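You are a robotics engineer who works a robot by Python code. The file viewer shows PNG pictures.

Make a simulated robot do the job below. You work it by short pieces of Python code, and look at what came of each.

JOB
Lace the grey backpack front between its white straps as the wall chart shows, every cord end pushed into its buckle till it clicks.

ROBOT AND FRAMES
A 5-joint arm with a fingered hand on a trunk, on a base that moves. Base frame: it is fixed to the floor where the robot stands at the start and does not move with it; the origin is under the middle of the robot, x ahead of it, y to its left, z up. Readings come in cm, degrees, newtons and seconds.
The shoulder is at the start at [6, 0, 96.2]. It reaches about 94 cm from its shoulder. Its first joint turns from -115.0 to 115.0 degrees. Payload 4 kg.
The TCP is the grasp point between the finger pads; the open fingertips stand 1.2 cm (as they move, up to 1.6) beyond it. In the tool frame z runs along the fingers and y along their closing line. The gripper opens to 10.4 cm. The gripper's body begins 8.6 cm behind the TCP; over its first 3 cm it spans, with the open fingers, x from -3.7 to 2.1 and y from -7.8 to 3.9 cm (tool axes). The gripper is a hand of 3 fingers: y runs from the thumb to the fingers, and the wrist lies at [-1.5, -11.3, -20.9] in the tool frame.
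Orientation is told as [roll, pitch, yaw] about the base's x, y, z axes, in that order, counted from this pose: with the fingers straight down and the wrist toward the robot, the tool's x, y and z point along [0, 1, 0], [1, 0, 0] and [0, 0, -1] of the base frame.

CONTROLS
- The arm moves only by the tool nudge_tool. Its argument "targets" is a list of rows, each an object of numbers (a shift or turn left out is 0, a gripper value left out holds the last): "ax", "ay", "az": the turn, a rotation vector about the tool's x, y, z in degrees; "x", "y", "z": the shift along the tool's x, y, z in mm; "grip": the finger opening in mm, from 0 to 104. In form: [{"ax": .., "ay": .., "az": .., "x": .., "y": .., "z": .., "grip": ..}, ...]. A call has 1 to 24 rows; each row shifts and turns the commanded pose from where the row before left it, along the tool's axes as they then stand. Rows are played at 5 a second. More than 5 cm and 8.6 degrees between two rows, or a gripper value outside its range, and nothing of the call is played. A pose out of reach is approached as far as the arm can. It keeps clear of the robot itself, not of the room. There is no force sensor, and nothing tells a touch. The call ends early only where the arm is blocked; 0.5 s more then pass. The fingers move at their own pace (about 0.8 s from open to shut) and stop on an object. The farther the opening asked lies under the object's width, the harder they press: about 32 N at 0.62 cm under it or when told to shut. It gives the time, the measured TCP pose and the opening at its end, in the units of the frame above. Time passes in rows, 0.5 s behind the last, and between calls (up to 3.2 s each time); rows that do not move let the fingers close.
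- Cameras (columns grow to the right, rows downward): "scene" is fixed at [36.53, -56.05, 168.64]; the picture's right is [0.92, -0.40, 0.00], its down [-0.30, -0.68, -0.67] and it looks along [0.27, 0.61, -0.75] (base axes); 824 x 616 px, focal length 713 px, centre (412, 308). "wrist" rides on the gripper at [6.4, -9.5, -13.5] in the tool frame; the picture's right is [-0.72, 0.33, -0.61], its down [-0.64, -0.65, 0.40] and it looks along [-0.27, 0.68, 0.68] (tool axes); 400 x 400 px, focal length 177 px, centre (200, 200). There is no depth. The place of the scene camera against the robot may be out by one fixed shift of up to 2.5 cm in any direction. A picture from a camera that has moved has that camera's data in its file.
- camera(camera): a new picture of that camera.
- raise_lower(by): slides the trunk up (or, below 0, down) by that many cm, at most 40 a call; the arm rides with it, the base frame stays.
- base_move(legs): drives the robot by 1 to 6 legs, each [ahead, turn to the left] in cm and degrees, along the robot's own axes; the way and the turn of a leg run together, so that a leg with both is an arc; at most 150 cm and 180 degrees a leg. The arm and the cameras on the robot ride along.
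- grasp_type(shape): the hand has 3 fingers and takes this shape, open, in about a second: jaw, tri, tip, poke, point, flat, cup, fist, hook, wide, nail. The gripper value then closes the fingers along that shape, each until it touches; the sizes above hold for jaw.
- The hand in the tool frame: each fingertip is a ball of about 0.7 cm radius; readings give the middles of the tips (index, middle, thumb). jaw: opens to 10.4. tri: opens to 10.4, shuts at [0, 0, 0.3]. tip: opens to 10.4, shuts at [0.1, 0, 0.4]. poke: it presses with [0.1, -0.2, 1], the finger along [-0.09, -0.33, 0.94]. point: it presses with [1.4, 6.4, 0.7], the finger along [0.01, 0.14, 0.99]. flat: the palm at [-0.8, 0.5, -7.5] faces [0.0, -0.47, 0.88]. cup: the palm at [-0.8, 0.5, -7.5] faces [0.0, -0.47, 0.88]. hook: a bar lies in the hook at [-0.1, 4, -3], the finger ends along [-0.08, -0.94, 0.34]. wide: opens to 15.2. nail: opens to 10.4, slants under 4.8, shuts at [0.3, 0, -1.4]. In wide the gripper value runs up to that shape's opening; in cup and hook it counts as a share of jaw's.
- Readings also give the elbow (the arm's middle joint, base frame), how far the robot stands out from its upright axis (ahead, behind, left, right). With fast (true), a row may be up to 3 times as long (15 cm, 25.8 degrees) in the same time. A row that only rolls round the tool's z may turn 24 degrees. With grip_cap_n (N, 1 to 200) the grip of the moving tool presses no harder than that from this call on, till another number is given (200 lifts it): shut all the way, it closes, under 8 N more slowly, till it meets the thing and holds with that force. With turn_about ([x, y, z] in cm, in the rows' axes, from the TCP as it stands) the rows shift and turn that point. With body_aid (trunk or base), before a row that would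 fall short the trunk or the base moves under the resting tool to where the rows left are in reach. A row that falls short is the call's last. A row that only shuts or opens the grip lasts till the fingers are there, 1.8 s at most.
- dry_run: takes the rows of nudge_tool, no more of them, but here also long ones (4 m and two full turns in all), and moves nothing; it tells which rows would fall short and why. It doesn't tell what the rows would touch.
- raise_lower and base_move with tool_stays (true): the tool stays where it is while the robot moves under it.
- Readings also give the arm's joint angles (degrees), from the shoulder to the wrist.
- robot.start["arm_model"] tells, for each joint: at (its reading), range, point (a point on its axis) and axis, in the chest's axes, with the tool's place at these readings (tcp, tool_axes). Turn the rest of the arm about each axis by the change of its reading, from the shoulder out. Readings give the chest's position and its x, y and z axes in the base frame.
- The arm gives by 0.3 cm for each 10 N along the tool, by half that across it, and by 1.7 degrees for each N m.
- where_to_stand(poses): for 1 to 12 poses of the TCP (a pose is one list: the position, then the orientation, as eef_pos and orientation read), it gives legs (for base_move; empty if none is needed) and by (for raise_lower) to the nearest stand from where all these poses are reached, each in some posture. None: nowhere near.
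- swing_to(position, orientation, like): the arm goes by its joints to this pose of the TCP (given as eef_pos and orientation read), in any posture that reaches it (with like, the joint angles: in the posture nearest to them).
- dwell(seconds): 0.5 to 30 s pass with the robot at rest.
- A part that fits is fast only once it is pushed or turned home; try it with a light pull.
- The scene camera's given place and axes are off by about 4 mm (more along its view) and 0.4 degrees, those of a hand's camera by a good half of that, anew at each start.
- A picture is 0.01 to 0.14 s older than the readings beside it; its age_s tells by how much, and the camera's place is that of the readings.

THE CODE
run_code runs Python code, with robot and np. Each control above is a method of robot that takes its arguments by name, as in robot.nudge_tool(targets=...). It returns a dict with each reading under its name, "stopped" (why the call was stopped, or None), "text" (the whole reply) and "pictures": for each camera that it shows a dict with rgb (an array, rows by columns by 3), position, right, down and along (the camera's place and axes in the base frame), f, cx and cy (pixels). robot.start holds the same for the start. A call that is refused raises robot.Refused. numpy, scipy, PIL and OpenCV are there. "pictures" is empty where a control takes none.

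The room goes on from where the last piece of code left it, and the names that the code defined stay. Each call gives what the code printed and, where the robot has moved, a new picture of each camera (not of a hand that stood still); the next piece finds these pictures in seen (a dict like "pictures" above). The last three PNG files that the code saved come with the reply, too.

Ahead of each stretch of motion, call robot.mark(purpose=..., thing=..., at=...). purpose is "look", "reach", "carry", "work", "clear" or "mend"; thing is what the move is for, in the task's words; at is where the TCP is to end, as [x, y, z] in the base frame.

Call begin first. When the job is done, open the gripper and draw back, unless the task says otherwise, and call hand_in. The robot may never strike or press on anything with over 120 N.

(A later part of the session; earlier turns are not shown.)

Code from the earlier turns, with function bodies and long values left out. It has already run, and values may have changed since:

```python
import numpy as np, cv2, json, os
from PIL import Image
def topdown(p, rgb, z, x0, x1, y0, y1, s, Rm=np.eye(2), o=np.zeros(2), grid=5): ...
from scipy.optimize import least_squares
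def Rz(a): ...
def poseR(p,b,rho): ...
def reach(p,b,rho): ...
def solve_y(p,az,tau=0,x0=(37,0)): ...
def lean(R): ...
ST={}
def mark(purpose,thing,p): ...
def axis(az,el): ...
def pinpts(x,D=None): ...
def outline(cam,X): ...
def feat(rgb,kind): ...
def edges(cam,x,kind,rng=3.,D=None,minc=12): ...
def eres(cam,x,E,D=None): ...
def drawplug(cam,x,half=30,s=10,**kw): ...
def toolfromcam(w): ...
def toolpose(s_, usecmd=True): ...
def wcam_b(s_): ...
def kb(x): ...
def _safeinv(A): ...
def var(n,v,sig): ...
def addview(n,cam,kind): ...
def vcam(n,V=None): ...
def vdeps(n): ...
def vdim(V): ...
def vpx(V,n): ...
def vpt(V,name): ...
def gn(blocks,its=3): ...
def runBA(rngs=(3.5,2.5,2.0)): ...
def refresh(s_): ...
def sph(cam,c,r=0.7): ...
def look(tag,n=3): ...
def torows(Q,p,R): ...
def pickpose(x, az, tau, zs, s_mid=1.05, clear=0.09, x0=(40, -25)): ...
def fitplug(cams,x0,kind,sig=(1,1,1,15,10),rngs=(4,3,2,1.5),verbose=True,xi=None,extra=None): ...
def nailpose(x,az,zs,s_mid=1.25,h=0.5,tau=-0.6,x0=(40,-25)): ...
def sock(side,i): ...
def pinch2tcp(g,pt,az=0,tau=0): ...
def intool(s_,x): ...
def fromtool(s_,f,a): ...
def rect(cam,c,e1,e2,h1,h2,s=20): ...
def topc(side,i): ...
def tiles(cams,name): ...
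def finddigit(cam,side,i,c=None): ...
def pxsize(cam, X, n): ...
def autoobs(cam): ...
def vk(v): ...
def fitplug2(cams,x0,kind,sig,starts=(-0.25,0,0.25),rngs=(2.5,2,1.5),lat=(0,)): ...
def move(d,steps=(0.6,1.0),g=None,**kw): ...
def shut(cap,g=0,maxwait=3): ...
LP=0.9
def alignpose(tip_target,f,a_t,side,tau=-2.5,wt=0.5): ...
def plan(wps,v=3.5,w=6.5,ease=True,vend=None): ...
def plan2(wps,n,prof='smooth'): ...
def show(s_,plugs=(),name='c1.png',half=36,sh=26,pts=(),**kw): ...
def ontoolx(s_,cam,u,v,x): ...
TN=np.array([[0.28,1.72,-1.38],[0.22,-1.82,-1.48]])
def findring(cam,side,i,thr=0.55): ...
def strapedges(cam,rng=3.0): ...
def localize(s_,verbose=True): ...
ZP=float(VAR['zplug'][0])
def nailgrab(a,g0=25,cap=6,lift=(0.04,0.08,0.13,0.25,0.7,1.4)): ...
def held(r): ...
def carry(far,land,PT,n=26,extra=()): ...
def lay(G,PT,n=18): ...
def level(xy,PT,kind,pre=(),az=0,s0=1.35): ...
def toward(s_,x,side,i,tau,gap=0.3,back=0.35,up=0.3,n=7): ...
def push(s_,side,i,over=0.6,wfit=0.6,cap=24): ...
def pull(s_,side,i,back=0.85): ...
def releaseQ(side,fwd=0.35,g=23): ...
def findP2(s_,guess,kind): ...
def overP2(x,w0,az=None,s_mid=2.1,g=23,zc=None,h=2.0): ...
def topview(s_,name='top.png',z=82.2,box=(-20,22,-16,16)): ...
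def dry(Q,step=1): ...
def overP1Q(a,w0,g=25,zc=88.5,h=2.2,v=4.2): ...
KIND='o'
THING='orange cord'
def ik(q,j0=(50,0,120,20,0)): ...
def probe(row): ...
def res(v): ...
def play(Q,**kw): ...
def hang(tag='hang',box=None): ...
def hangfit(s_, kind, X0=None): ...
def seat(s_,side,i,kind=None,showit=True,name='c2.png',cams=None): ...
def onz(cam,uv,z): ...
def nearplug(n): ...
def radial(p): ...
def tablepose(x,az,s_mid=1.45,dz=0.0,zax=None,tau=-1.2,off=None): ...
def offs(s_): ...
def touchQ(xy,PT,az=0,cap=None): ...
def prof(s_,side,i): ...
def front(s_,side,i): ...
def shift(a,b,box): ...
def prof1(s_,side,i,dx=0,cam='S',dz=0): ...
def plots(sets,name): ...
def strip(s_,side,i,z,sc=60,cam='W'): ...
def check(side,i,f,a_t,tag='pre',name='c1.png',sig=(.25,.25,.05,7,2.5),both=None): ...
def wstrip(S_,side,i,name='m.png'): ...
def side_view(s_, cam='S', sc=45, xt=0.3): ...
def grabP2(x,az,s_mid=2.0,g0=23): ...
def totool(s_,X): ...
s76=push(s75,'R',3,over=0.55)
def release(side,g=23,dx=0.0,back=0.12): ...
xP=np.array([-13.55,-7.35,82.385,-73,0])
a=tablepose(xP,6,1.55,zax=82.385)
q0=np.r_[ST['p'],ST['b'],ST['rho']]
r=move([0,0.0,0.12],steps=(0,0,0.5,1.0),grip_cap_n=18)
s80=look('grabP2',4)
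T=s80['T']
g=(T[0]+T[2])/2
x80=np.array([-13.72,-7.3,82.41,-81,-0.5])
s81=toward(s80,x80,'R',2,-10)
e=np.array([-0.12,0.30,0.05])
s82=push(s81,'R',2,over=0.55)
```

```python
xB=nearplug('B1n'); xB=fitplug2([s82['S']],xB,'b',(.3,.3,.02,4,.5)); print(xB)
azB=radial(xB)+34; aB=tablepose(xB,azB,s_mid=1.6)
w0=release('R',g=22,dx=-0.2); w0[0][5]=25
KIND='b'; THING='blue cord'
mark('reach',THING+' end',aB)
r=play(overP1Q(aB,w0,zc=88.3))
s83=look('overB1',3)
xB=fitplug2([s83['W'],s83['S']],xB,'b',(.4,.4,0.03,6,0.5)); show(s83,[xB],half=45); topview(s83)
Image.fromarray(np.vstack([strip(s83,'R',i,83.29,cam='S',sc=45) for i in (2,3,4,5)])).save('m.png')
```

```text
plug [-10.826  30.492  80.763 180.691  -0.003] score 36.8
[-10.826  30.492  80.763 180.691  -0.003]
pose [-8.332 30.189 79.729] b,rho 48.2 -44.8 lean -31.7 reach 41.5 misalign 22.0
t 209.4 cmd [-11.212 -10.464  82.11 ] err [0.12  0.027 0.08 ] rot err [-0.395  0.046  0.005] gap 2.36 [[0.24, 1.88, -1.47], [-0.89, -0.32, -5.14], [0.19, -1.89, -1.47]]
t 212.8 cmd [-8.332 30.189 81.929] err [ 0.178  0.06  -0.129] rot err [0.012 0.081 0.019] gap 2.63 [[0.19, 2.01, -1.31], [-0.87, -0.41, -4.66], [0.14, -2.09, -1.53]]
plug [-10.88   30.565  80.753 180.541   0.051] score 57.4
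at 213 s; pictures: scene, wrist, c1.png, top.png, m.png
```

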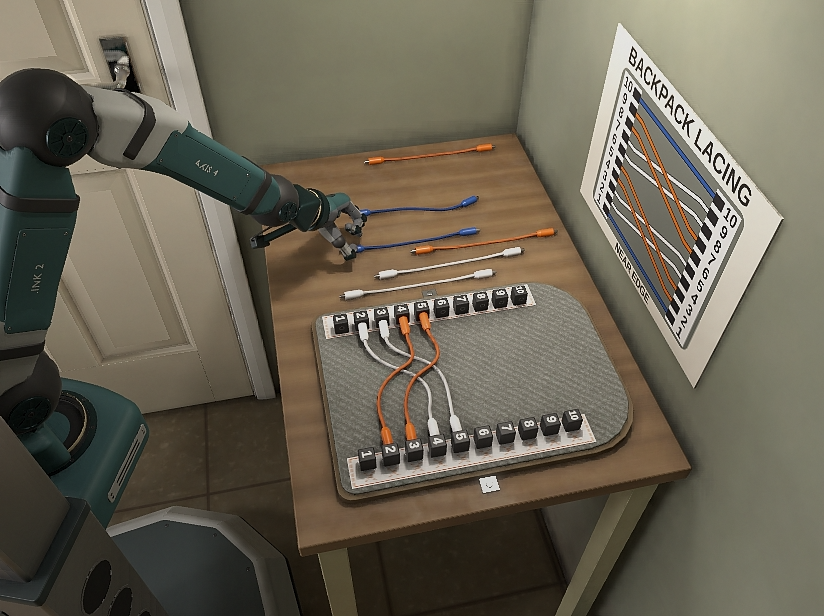

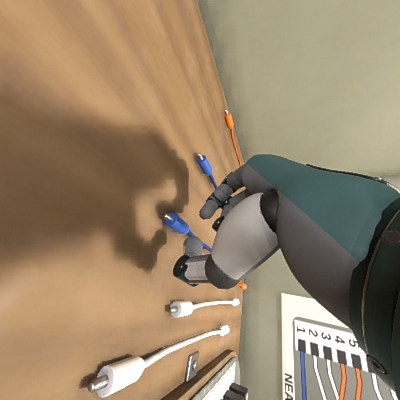

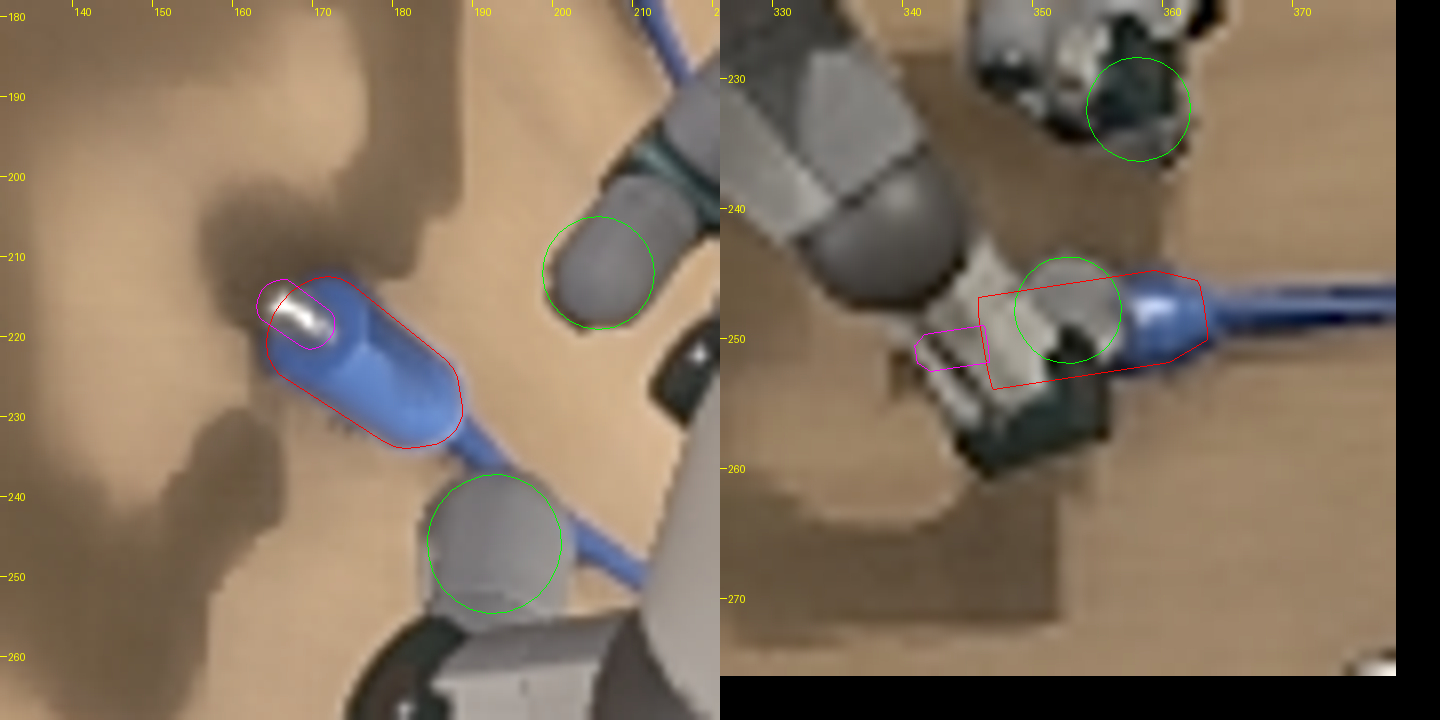

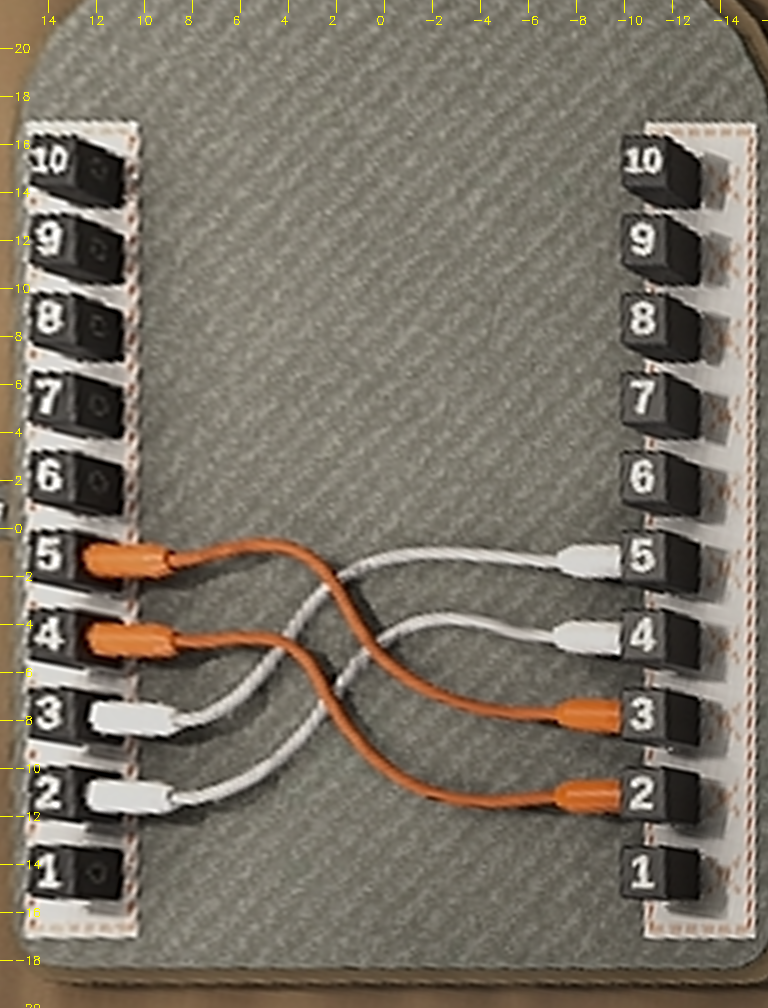

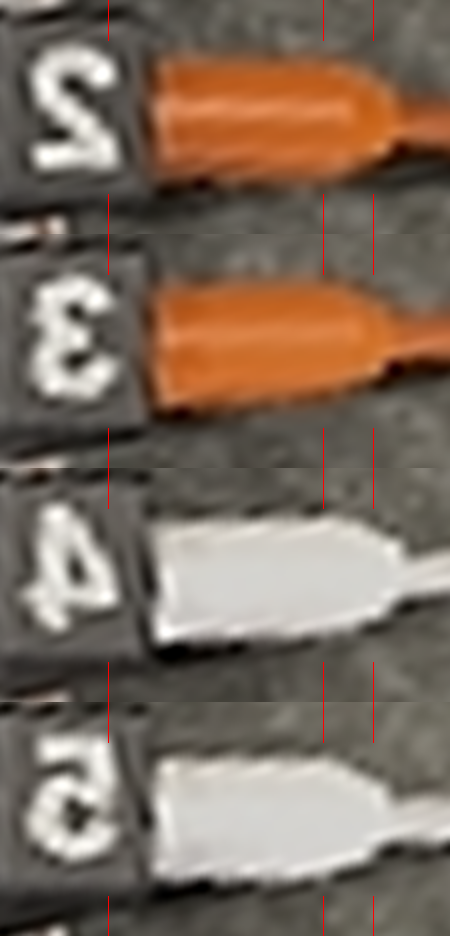

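```python
def pickP1(s_,x,az,s_mid=1.55,g0=25):
    off=offs(s_); a=tablepose(x,az,s_mid=s_mid,off=off)
    r=nailgrab(a,g0=g0); ok=held(r)
    s2_=look('got',3); T=s2_['T']; g=(T[0]+T[2])/2
    x2=fitplug2([s2_['W']],[*(g+s_mid*axis(az+90,0)),az+90,0],KIND,(.3,.3,.1,8,10),lat=(-.2,0,.2)); print(intool(s2_,x2)); show(s2_,[x2])
    return s2_,x2,ok
s84,x84,ok=pickP1(s83,xB,azB)
```

```text
pose [-8.44  30.211 79.703] b,rho 48.1 -44.7 lean -31.6 reach 41.5 misalign 21.9
t 216.1 cmd [-8.44  30.211 81.103] err [ 0.117 -0.087 -0.053] rot err [-0.074 -0.015  0.071] gap 0.79 [[0.37, 0.78, -1.31], [-0.75, -0.26, -5.57], [0.21, -1.51, -1.46]]
tips apart 2.3
plug [-10.782  30.496  82.008 161.218  -0.484] score 40.9
(array([ 1.496, -0.56 , -2.059]), array([ 0.854, -0.044, -0.518]), np.float64(-31.17290890510584), np.float64(-2.971992587354501))
at 216 s; pictures: scene, wrist, c1.png
```

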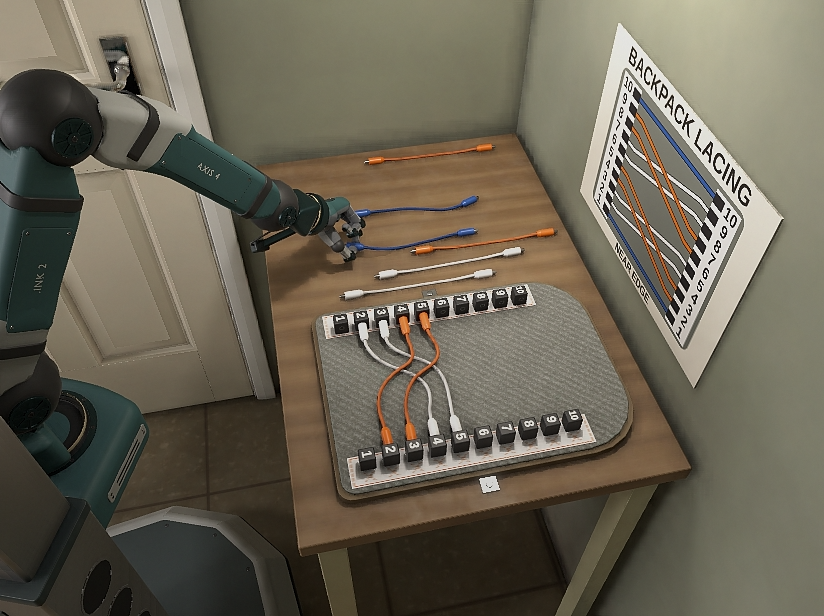

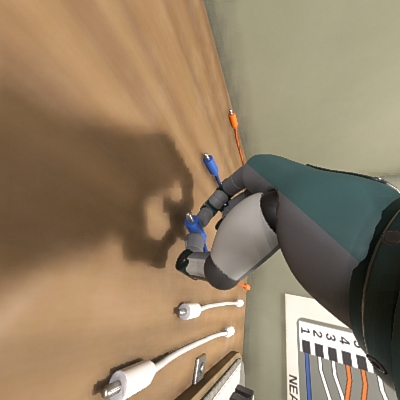

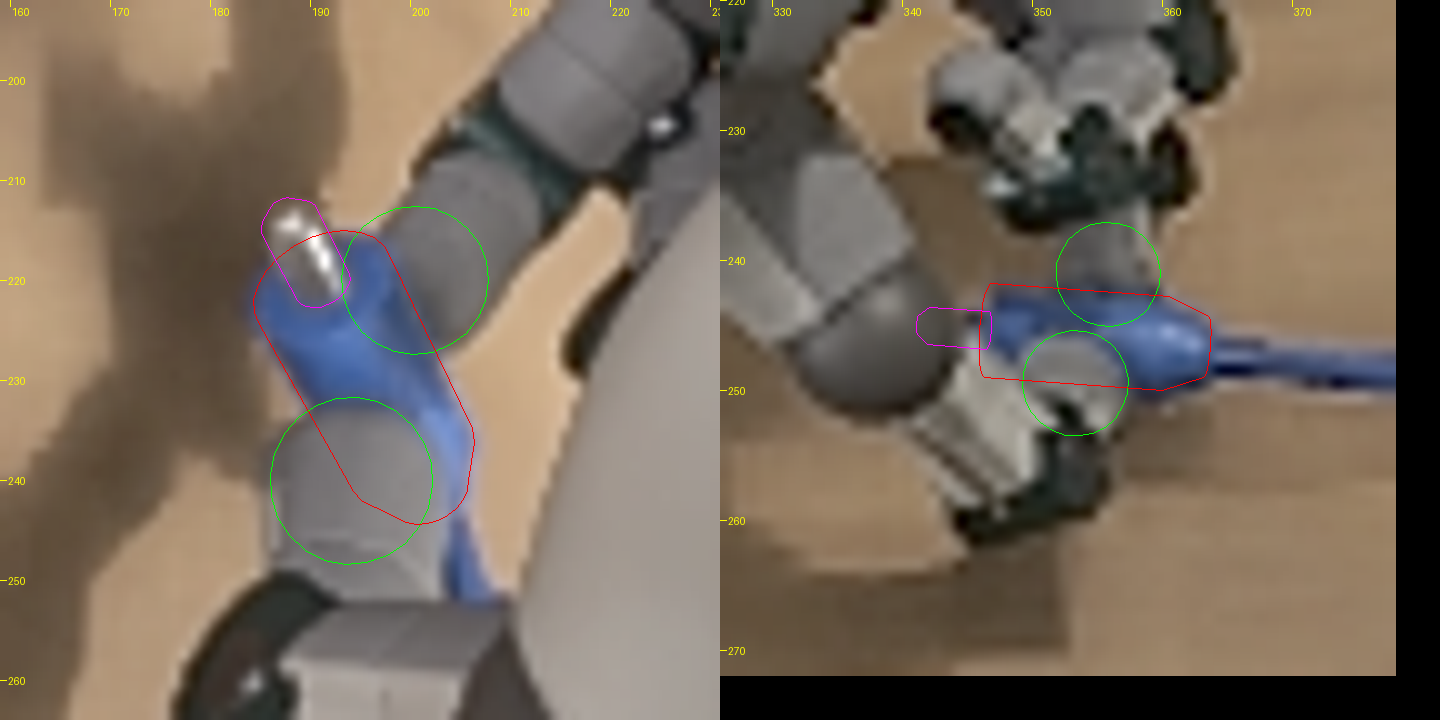

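```python
PT=np.array([0.3,-0.4,-1.4])
a=pinch2tcp([-16.2,-8.2,105.6],PT,tau=2); print(a)
wps=[[-3.0,30.7,91.5,47,-42,0],[1.0,30.5,101.3,46,-37,0],[-1.5,26,105.8,43,-31,0],[-7.5,12,107.2,38,-19,0],[-13.5,-1.5,106.2,35,-14,0],a+[0]]
Q=plan2(wps,25,'cos'); print(len(Q),max(reach(q[:3],q[3],q[4]) for q in Q),min(ik(q)[1] for q in Q))
mark('carry',THING,a)
r=play(Q)
```

```text
[np.float64(-15.846897768828358), np.float64(-8.712768075004535), np.float64(104.25004158745621), np.float64(35.945575449438536), np.float64(-15.255472745562276)]
25 56.26410025397791 -15.260081548199484
t 221.9 cmd [-15.847  -8.713 104.25 ] err [ 0.069  0.022 -0.08 ] rot err [ 0.091 -0.011 -0.064] gap 0.0 [[0.44, 0.31, -1.37], [-0.86, -0.17, -5.94], [0.32, -0.68, -1.56]]
at 222 s; pictures: scene, wrist
```

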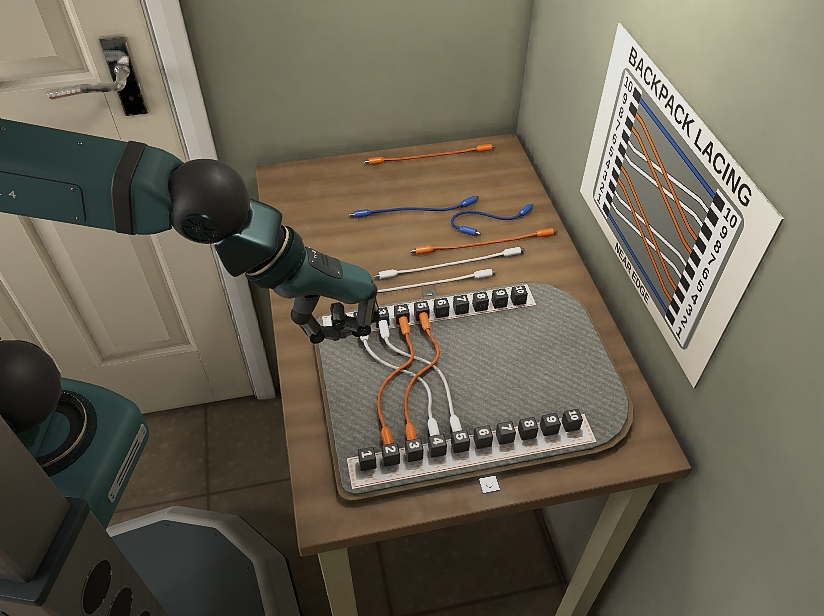

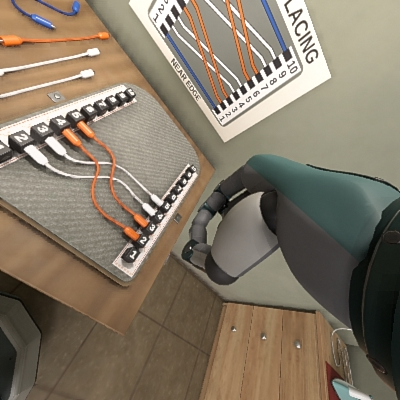

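```python
s85=hang(); c=hangfit(s85,KIND)
```

```text
loc 13 53 shift [ 0.007  0.003 -0.025] true-cmd [ 0.057 -0.008 -0.101] res 0.04 edge -0.15
pinch [-15.924  -8.118 105.543] [221.9, 221.9, 221.9]
hanging plug centre [-12.124 -12.418  82.043] rel. pinch [  3.8  -4.3 -23.5] tip z 79.79 touch at pinch z 107.51
at 222 s; pictures: m.png
```

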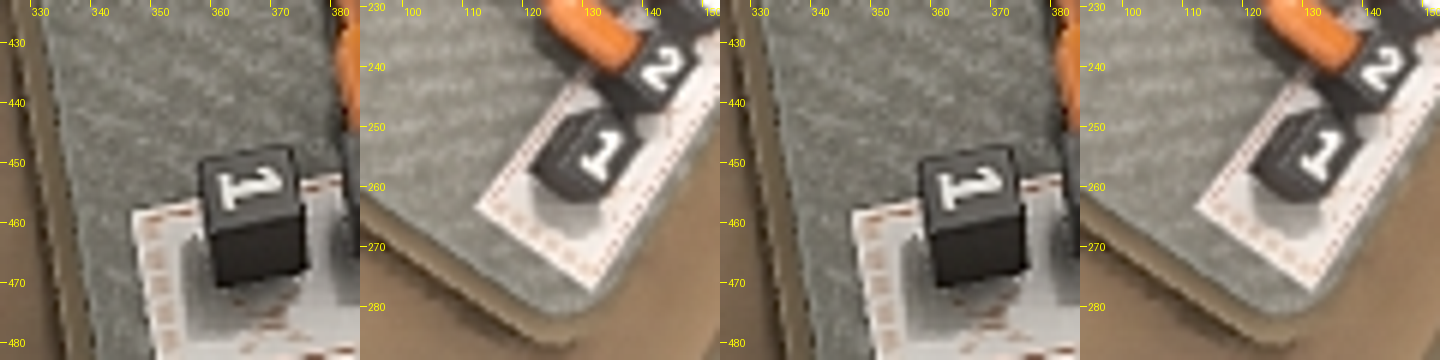

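```python
s86=look('lost',4); SV=s86['S']
Image.fromarray(topdown(SV,SV['rgb'],80.76,-16,30,14,58,22,grid=2)).save('top.png')
```

```text
at 222 s; pictures: top.png
```

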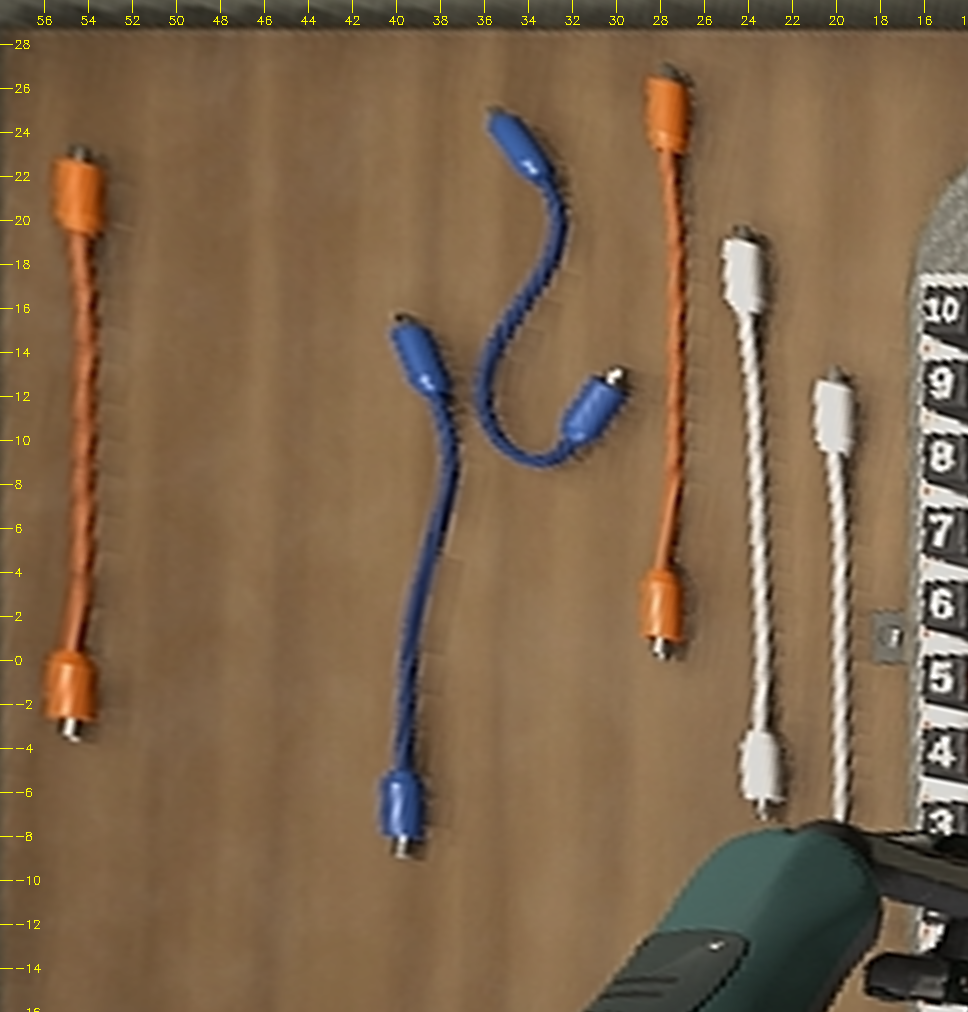

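```python
xB=fitplug2([s86['S']],[-8.05,39.75,ZP,180,0],'b',(.4,.4,.02,6,.5),lat=(-.2,0,.2))
azB=radial(xB)+27; aB=tablepose(xB,azB,s_mid=1.6)
def pitchfor(side,i,tau):
    sg=1 if side=='L' else -1; p=sock(side,i)+[0,-sg*2.0,-1.2]; R=poseR(p,*solve_y(p,0,tau)); return np.degrees(np.arcsin(R[1,2]))
for sd,i,t in (('L',1,-10),('L',4,14),('L',6,14),('L',8,14),('L',10,14),('R',1,-10),('R',6,14),('R',9,14),('R',10,14)): print(sd,i,round(pitchfor(sd,i,t),1))
p=ST['p'].copy(); b,rho=ST['b'],ST['rho']
wps=[[-13.5,8,99,39,-21,25],[-9.5,27,90.5,43,-31,25],[aB[0]-0.3,aB[1]-1.3,aB[2]+4.2,aB[3],aB[4],25],[aB[0],aB[1],aB[2]+2.2,aB[3],aB[4],25]]
mark('mend',THING+' end',aB)
r=play(plan(wps,v=4.4))
s87=look('overB2',3)
xB=fitplug2([s87['W'],s87['S']],xB,'b',(.4,.4,0.03,6,0.5)); show(s87,[xB],half=45)
```

```text
plug [ -8.045  39.753  80.763 179.758  -0.005] score 34.9
pose [-5.699 39.462 79.611] b,rho 44.2 -35.7 lean -24.0 reach 50.6 misalign 22.6
L 1 9.4
L 4 4.1
L 6 3.7
L 8 3.3
L 10 3.1
R 1 -11.3
R 6 -4.5
R 9 -3.9
R 10 -3.7
t 225.4 cmd [-5.699 39.462 81.811] err [ 0.156  0.037 -0.131] rot err [-0.12   0.037  0.223] gap 2.45 [[0.2, 1.98, -1.26], [-0.88, -0.22, -4.72], [0.18, -1.9, -1.48]]
plug [ -8.085  39.799  80.76  179.346   0.005] score 62.8
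at 225 s; pictures: scene, wrist, c1.png
```

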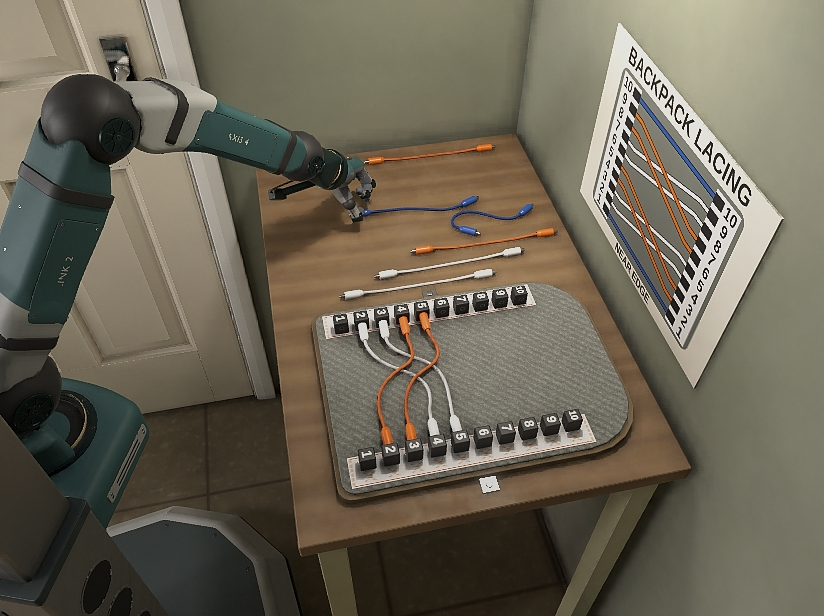

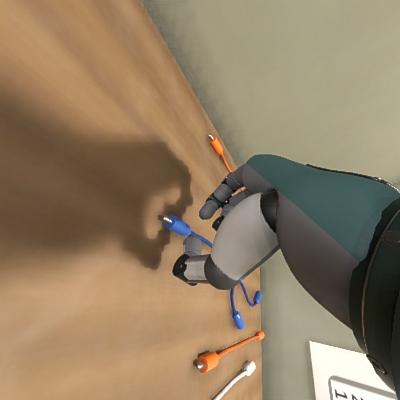

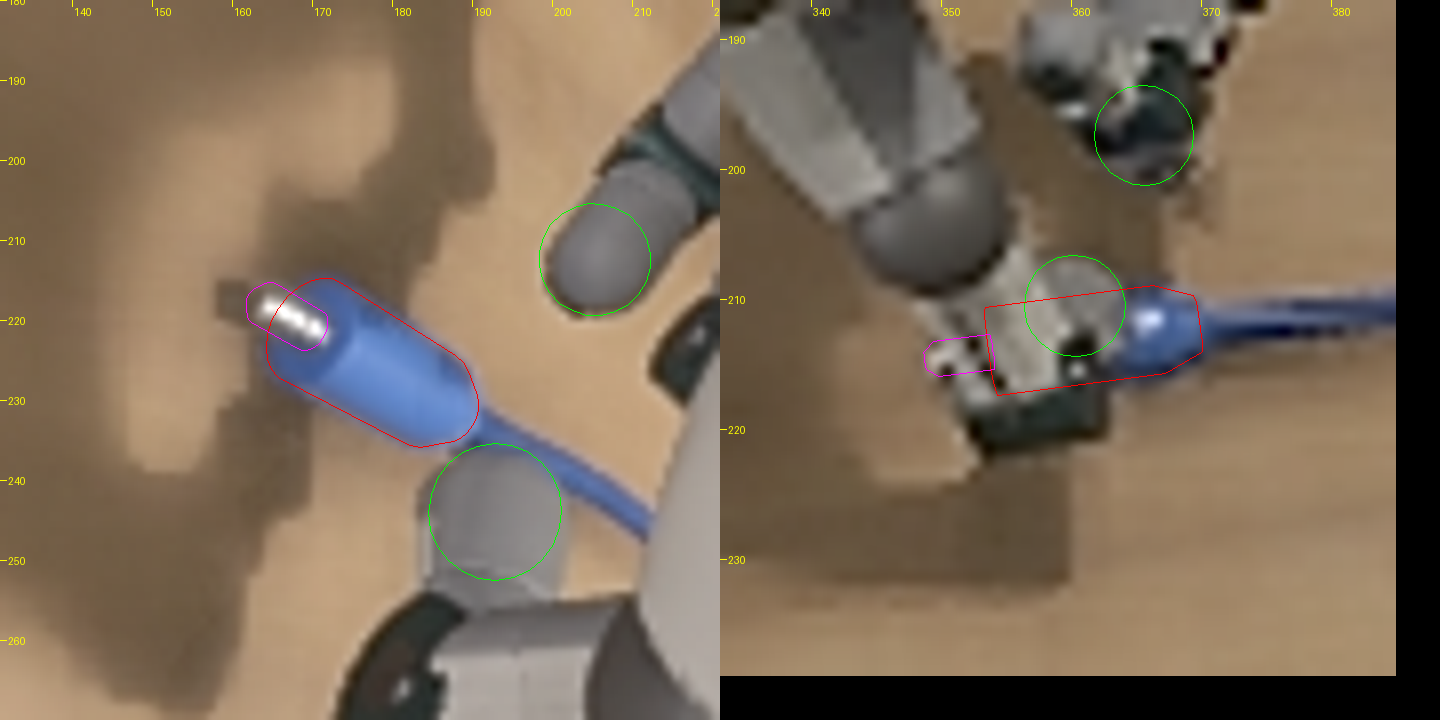

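```python
def poseat(g,az,off,tau=-1.2):
    p=np.array(g,float)
    for i in range(3):
        b,rho=solve_y(p,az,tau,(40,-10)); R=poseR(p,b,rho); p=np.array(g)-R@TN.mean(0)-off
    return np.r_[p,b,rho],R
from scipy.optimize import brentq
def pickLevel(s_,x,az,pitch,s_mid=1.6,g0=25,zax=None,shift=(0,0),sgn=1,slide=(0,0),n=None):
    zax=ZP if zax is None else zax; off=offs(s_)
    g=np.array(x[:3])-axis(x[3],0)*s_mid+np.r_[shift,0]; g[2]=zax-0.13
    a,R=poseat(g,az,off); g2=g+np.r_[slide,0]
    az2=brentq(lambda z:lean(poseat(g2,z,off)[1])-pitch,radial(g2)-30,radial(g2)+30); print('az',round(az,1),'->',round(az2,1),'lean',round(lean(R),1),'->',pitch)
    dz=ST['p'][2]-a[2]; q0=np.r_[ST['p'],ST['b'],ST['rho']]
    Q=[[*(a[:2]+(q0[:2]-a[:2])*k*k),a[2]+dz*k,*(a[3:5]+(q0[3:]-a[3:5])*k*k),g0] for k in (0.62,0.25,0.07,0)]+[[*a,0]]*4
    n=n or max(3,int(np.ceil(abs(az-az2)*1.3/5.2)))
    for u in (1-np.cos(np.pi*np.arange(1,n+1)/n))/2: Q.append([*poseat(g+(g2-g)*u,az+(az2-az)*u,off)[0],0])
    r=play(Q,grip_cap_n=4.5)
    r=move([0,0,0.12],steps=(0,0,0.5,1.0),grip_cap_n=16); ok=held(r)
    s2_=look('lev',4); T=s2_['T']; gg=(T[0]+T[2])/2; print('tips',T[0],T[2]); az3=az2+90*sgn
    x2=fitplug2([s2_['W']],[*(gg+s_mid*axis(az3,0))[:2],zax+0.01,az3,0],KIND,(.25,.3,0.03,6,1.5),lat=(-.2,0,.2)); print(intool(s2_,x2)); show(s2_,[x2])
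    return s2_,x2,ok
s88,x88,ok=pickLevel(s87,xB,azB,8.0)
```

```text
az 67.2 -> 27.1 lean -23.9 -> 8.0
t 229.8 cmd [-6.51  39.744 79.344] err [ 0.132 -0.145 -0.064] rot err [ 0.179 -0.004  0.164] gap 0.69 [[0.42, 0.74, -1.31], [-0.75, -0.23, -5.55], [0.19, -1.49, -1.44]]
t 231.1 cmd [-6.51  39.744 79.464] err [ 0.111  0.064 -0.214] rot err [ 0.179 -0.004  0.164] gap 0.45 [[0.45, 0.63, -1.31], [-0.81, -0.23, -5.84], [0.29, -1.36, -1.48]]
tips apart 2.0
tips [-6.017 40.346 80.634] [-7.708 39.277 80.747]
plug [ -7.709  40.998  80.774 122.409  -0.365] score 36.9
(array([ 1.81 , -0.577, -1.282]), array([ 0.985, -0.093,  0.142]), np.float64(8.17288873776697), np.float64(-5.390215512890996))
at 231 s; pictures: scene, wrist, c1.png
```

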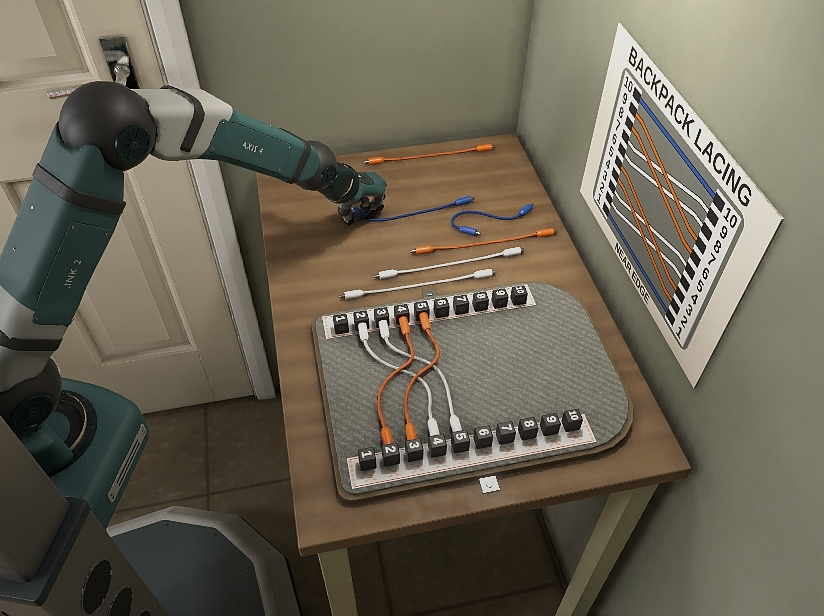

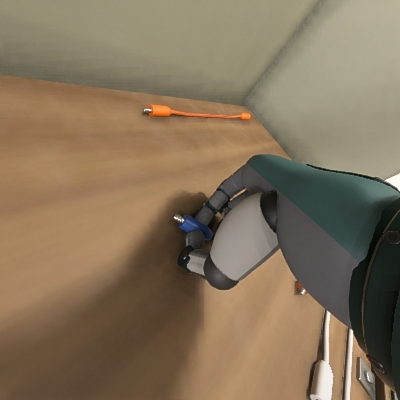

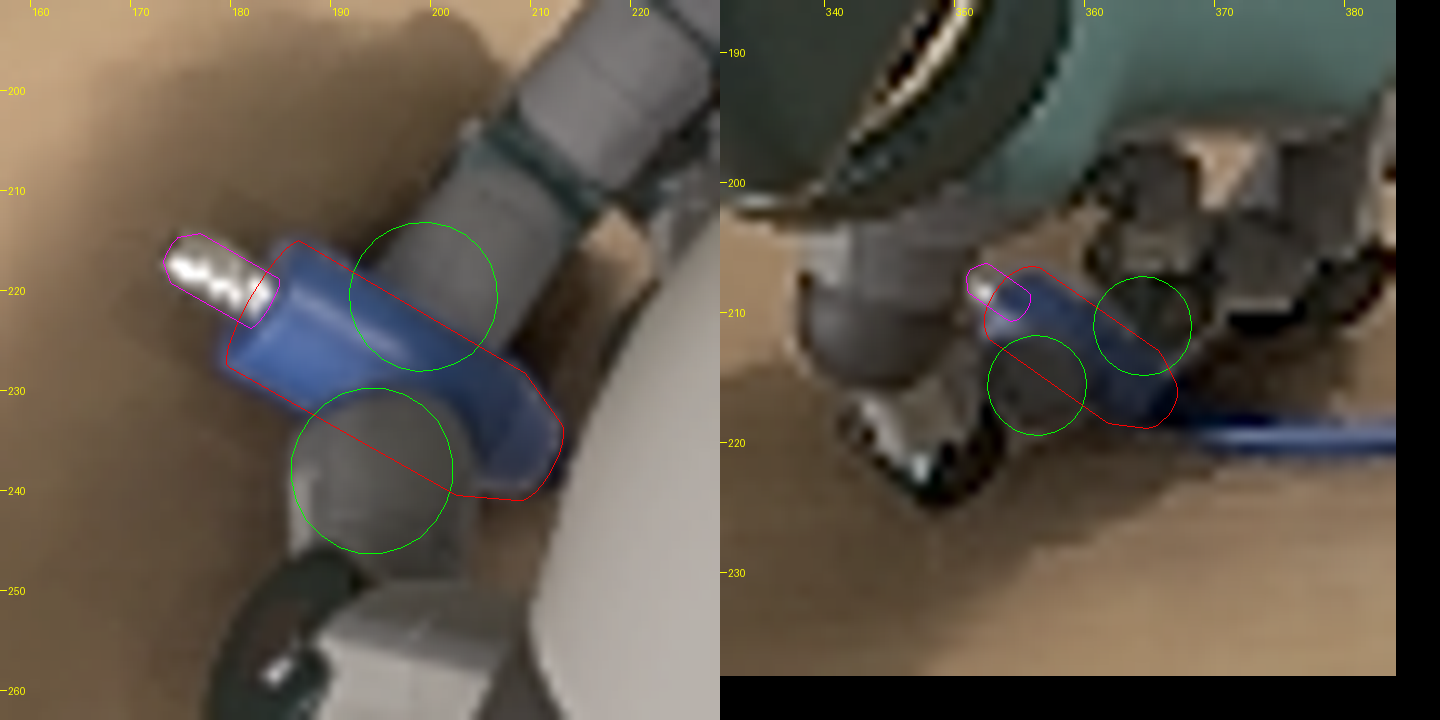

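```python
PT=np.array([0.35,-0.35,-1.4]); print(ST['b'],ST['rho']); b,rho=ST['b'],ST['rho']
a=pinch2tcp([-16.2,-7.0,105.0],PT,tau=2); print(a)
wps=[[-2.5,41,91.5,b+1,rho-1,0],[0.5,41,101.0,b+3,rho-3,0],[-2,34.5,105.3,b+2,rho-6,0],[-8,15,106.5,37,-3,0],[-13.5,-0.5,105.3,35.5,-11,0],a+[0]]
Q=plan2(wps,24,'cos'); print(len(Q),max(reach(q[:3],q[3],q[4]) for q in Q),min(ik(q)[1] for q in Q))
mark('carry',THING,a)
r=play(Q,grip_cap_n=10); held(r)
```

```text
38.91334187755524 12.800812238199738
[np.float64(-15.89696232340748), np.float64(-7.536791197923509), np.float64(103.64906573942429), np.float64(35.729969685506695), np.float64(-13.432324325255653)]
25 61.34257943581438 -15.480061401561514
t 237.1 cmd [-15.897  -7.537 103.649] err [ 0.112  0.068 -0.199] rot err [ 0.092 -0.001 -0.062] gap 0.78 [[0.46, 0.7, -1.4], [-0.76, -0.14, -5.74], [0.27, -1.61, -1.57]]
tips apart 2.32
at 237 s; pictures: scene, wrist
```

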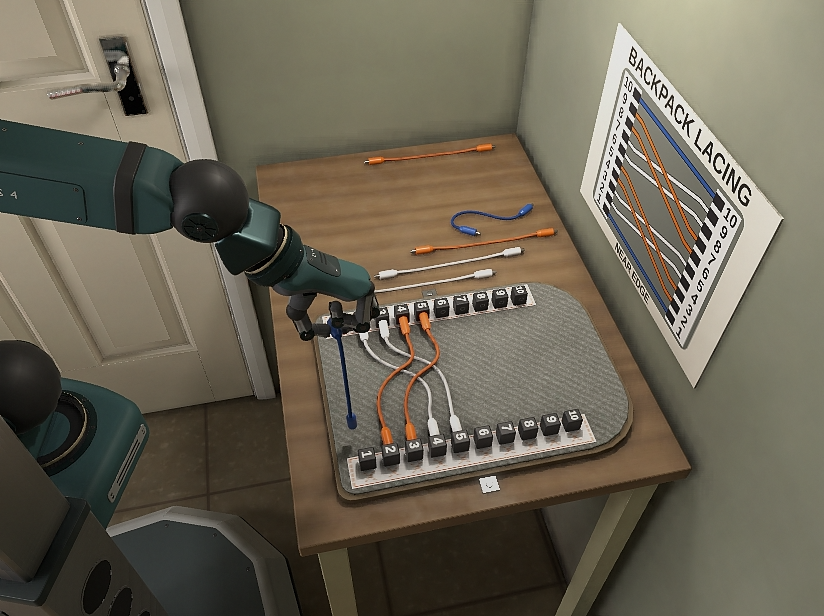

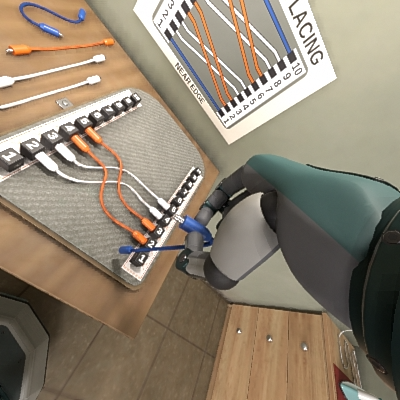

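```python
s89=hang(); c=hangfit(s89,KIND)
```

```text
loc 13 52 shift [-0.035 -0.021 -0.   ] true-cmd [-0.015 -0.002 -0.099] res 0.05 edge -0.21
pinch [-16.314  -6.974 104.987] [237.1, 237.1, 237.1]
hanging plug centre [-15.914  -9.274  87.337] rel. pinch [  0.4   -2.3  -17.65] tip z 85.09 touch at pinch z 101.66
at 239 s; pictures: m.png
```

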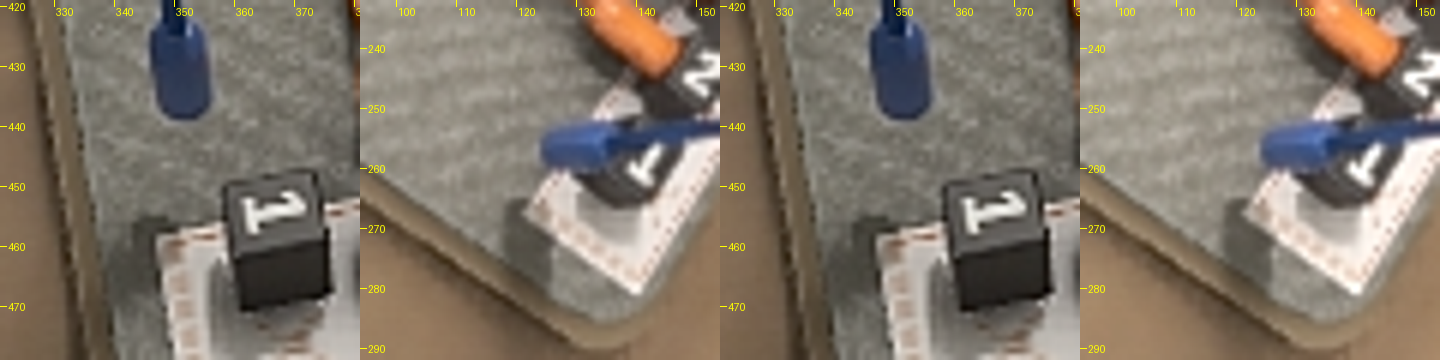

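```python
f,a_t,_,_=intool(s88,x88); xp=fromtool(s89,f,a_t)
x89=fitplug2([s89['W']],xp,KIND,(.15,.2,.05,5,5),lat=(-.15,0,.15)); print(intool(s89,x89)); show(s89,[x89]); print(f,a_t)
```

```text
plug [-16.451  -5.57  104.584  97.446  -9.051] score 45.0
(array([ 1.812, -0.573, -1.274]), array([ 0.992, -0.12 ,  0.026]), np.float64(1.4857084758554295), np.float64(-6.869251970220571))
[ 1.81  -0.577 -1.282] [ 0.985 -0.093  0.142]
at 239 s; pictures: c1.png
```

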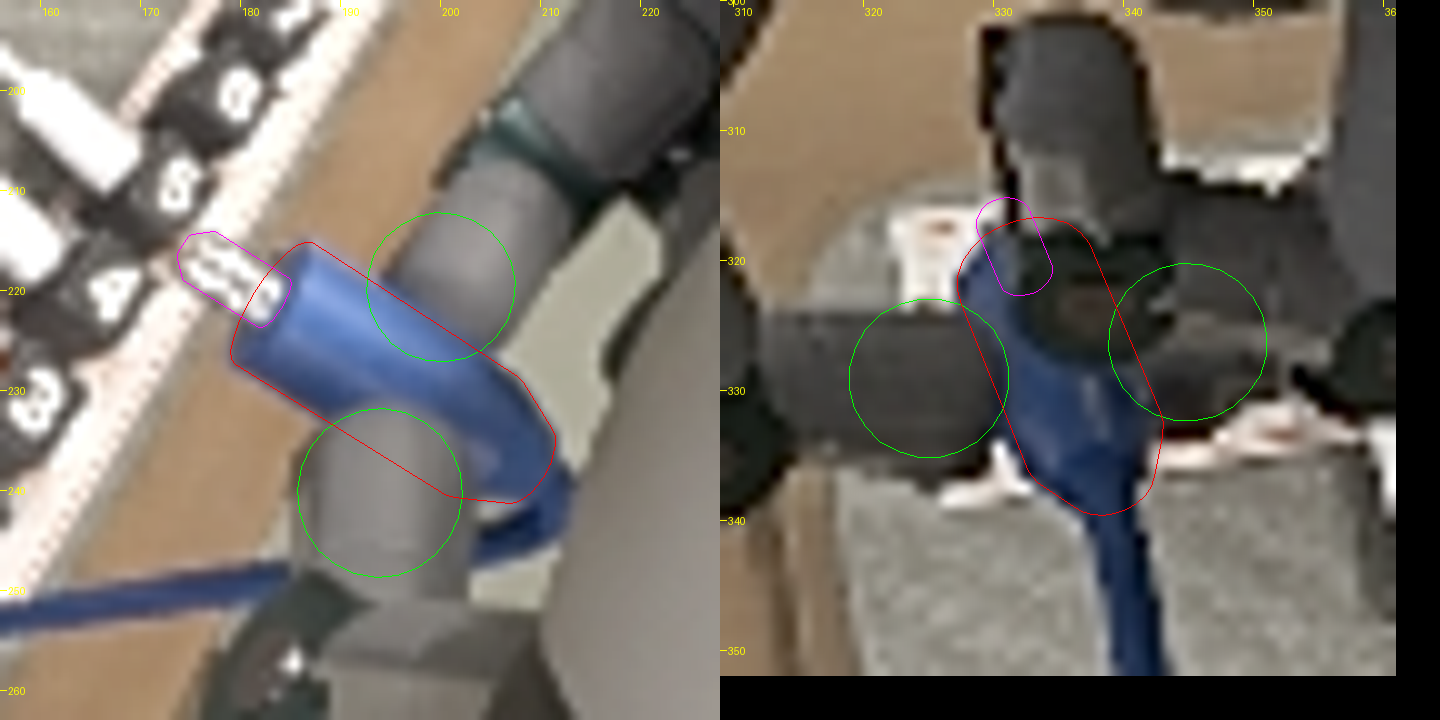

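```python
def hpar(f,a):
    f=np.array(f);a=np.array(a); sg=np.sign(a[0]); s=(f[0]-0.33)/a[0]; c=f-s*a
    return np.array([s,c[1],c[2],np.degrees(np.arctan(a[1]/a[0])),np.degrees(np.arcsin(a[2]/np.linalg.norm(a)))]),sg
def hfa(h,sg):
    a=sg*np.array([np.cos(np.radians(h[3])),np.sin(np.radians(h[3])),0])*np.cos(np.radians(h[4]))+[0,0,np.sin(np.radians(h[4]))]
    return np.array([0.33,h[1],h[2]])+h[0]*a,a
def fitheld(s_,f,a,sig=(.2,.12,.04,2.5,7),cams=('W',)):
    h0,sg=hpar(f,a); sig=np.array(sig); C=[s_[c] for c in cams]; rb=lambda r:np.sign(r)*np.sqrt(np.log1p(r*r)); best=None
    X=lambda h:fromtool(s_,*hfa(h,sg))
    for ds in (-.2,0,.2):
      for dp in (-8,0,8):
        for dy in (-.12,.12):
            h=h0+[ds,dy,0,0,dp]
            for rng in (2.5,2,1.5):
                Es=[edges(c,X(h),KIND,rng*(1 if c['f']<300 else 0.7)+0.3) for c in C]
                h=least_squares(lambda y:np.r_[np.concatenate([rb(eres(c,X(y),E)/0.5)*min(1,np.sqrt(20/max(len(E),1))) for c,E in zip(C,Es) if len(E)]),(y-h0)/sig],h,x_scale=[.1,.1,.1,2,2],max_nfev=30).x
            sc_=-0.5*(((h-h0)/sig)**2).sum()
            for c in C:
                E=edges(c,X(h),KIND,1.8)
                if len(E): sc_+=(np.exp(-(eres(c,X(h),E)/E[:,7]/0.6)**2)*E[:,7]**2).sum()
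            if best is None or sc_>best[0]: best=(sc_,h)
    print('held',h0,'->',best[1],'score',round(best[0],1)); return X(best[1])
x89=fitheld(s89,f,a_t); show(s89,[x89]); x89b=fitheld(s89,f,a_t,cams=('W','S'))
```

```text
held [ 1.502 -0.437 -1.496 -5.39   8.173] -> [ 1.544 -0.518 -1.481 -5.883  1.956] score 42.6
held [ 1.502 -0.437 -1.496 -5.39   8.173] -> [ 1.485 -0.462 -1.42  -4.126  5.456] score 54.1
at 239 s; pictures: c1.png
```

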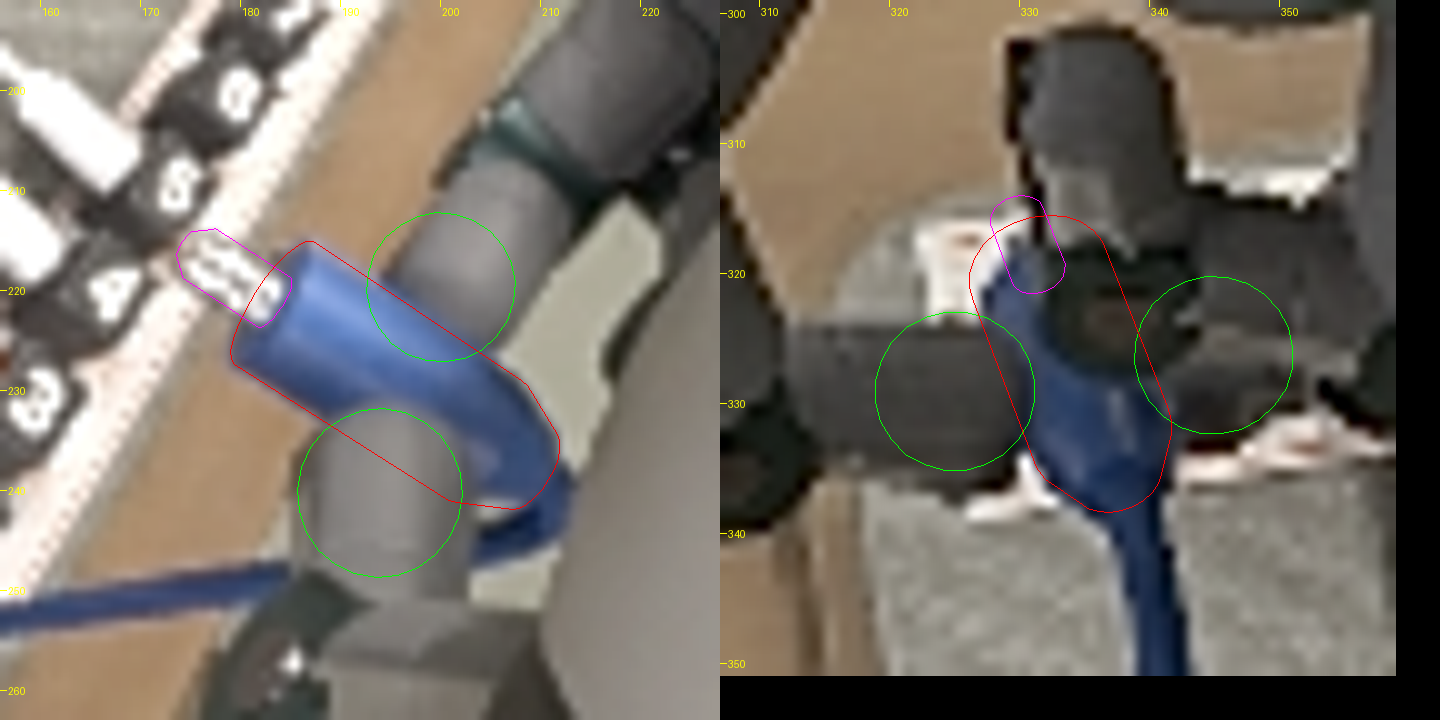

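```python
h,sg=hpar(f,a_t); h[2]=-1.37; x89=fitheld(s89,*hfa(h,sg),sig=(.2,.12,.06,2.5,7),cams=('W','S'))
def layto(G,PT,f,a_t,side,i,tau,n=22,gap=0.35,tau0=None):
    Sx=sock(side,i); sg=1 if side=='L' else -1
    a=np.array(alignpose(Sx-[0,sg*gap,0],f,a_t,side,tau=tau,wt=1.0))
    t0=-np.degrees(np.arcsin(ST['R'][2,1])); wps=[]
    for g in G:
        u=np.clip((100-g[2])/14,0,1); w=pinch2tcp(g,PT,tau=t0+(tau-t0)*u); v=np.clip((92-g[2])/7,0,1)
        w[4]=w[4]+(a[4]-w[4])*v; w[3]=w[3]+(a[3]-w[3])*v; wps.append(w+[0])
    wps+=[np.r_[a[0],a[1]-sg*0.7,a[2]+0.35,a[3:],0],np.r_[a,0]]
    mark('carry',THING+' end, %s buckle %d'%('left' if sg>0 else 'right',i),a)
    return plan2(wps,n,'cos')
def checkH(side,i,f,a_t,cams=('W','S'),sig=(.15,.12,.06,2.5,4)):
    Sx=sock(side,i); s_=look('pre'+side+str(i),4); localize(s_); xp=fromtool(s_,f,a_t)
    xs=[fitheld(s_,f,a_t,sig,cams=c) for c in (('W',),('W','S'))]
    E=[x[:3]+LP*axis(*x[3:])-Sx for x in xs+[xp]]; print('tip-socket W',E[0],'WS',E[1],'rigid',E[2])
    x=xs[len(cams)-1]; show(s_,[x],pts=[Sx]); s_['x']=x; s_['xs']=xs; s_['e']=(E[len(cams)-1],E[2]); return s_
f,a_t,_,_=intool(s89,x89); OFF=np.array([0.06,0.0,-0.16])
G=[(-16.4,-6.4,103.3),(-16.4,-5.0,102.2),(-16.3,-3.0,101.0),(-15.6,-0.2,97.5),(-14.0,3.0,92.5),(-13.9,5.5,88),(-14.4,7.0,85.2)]
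Q=layto(G,PT,f,a_t,'L',1,-10,n=20); print(np.round(Q[-8:],1))
r=play(Q)
s90=checkH('L',1,f,a_t); topview(s90)
```

```text
held [ 1.502 -0.437 -1.37  -5.39   8.173] -> [ 1.496 -0.443 -1.363 -4.128  4.055] score 61.1
align: az 94.0 el 4.1 lean 8.8 tau -9.3
[[-13.4   4.3  88.3  45.    7.4   0. ]
 [-13.3   5.3  86.7  46.4   9.7   0. ]
 [-13.6   6.1  85.2  46.9  11.2   0. ]
 [-13.8   6.7  84.   47.1  11.9   0. ]
 [-13.7   7.1  83.   47.1  12.    0. ]
 [-13.7   7.6  82.3  47.1  12.    0. ]
 [-13.7   8.   82.   47.1  12.    0. ]
 [-13.7   8.2  82.   47.1  12.    0. ]]
t 243.2 cmd [-13.662   8.17   81.976] err [ 0.078 -0.273  0.074] rot err [-0.4    0.16   0.256] gap 0.46 [[0.36, 0.65, -1.35], [-0.76, -0.14, -5.74], [0.32, -1.45, -1.43]]
loc 6 64 shift [-0.052 -0.016 -0.031] true-cmd [ 0.003 -0.135 -0.001] res 0.07 edge -0.16
held [ 1.496 -0.443 -1.363 -4.128  4.055] -> [ 1.442 -0.413 -1.362 -4.795  2.355] score 44.1
held [ 1.496 -0.443 -1.363 -4.128  4.055] -> [ 1.442 -0.412 -1.361 -4.863  2.295] score 45.2
tip-socket W [-0.055 -0.546  0.223] WS [-0.057 -0.546  0.224] rigid [-0.05  -0.483  0.16 ]
at 243 s; pictures: scene, wrist, c1.png, top.png
```

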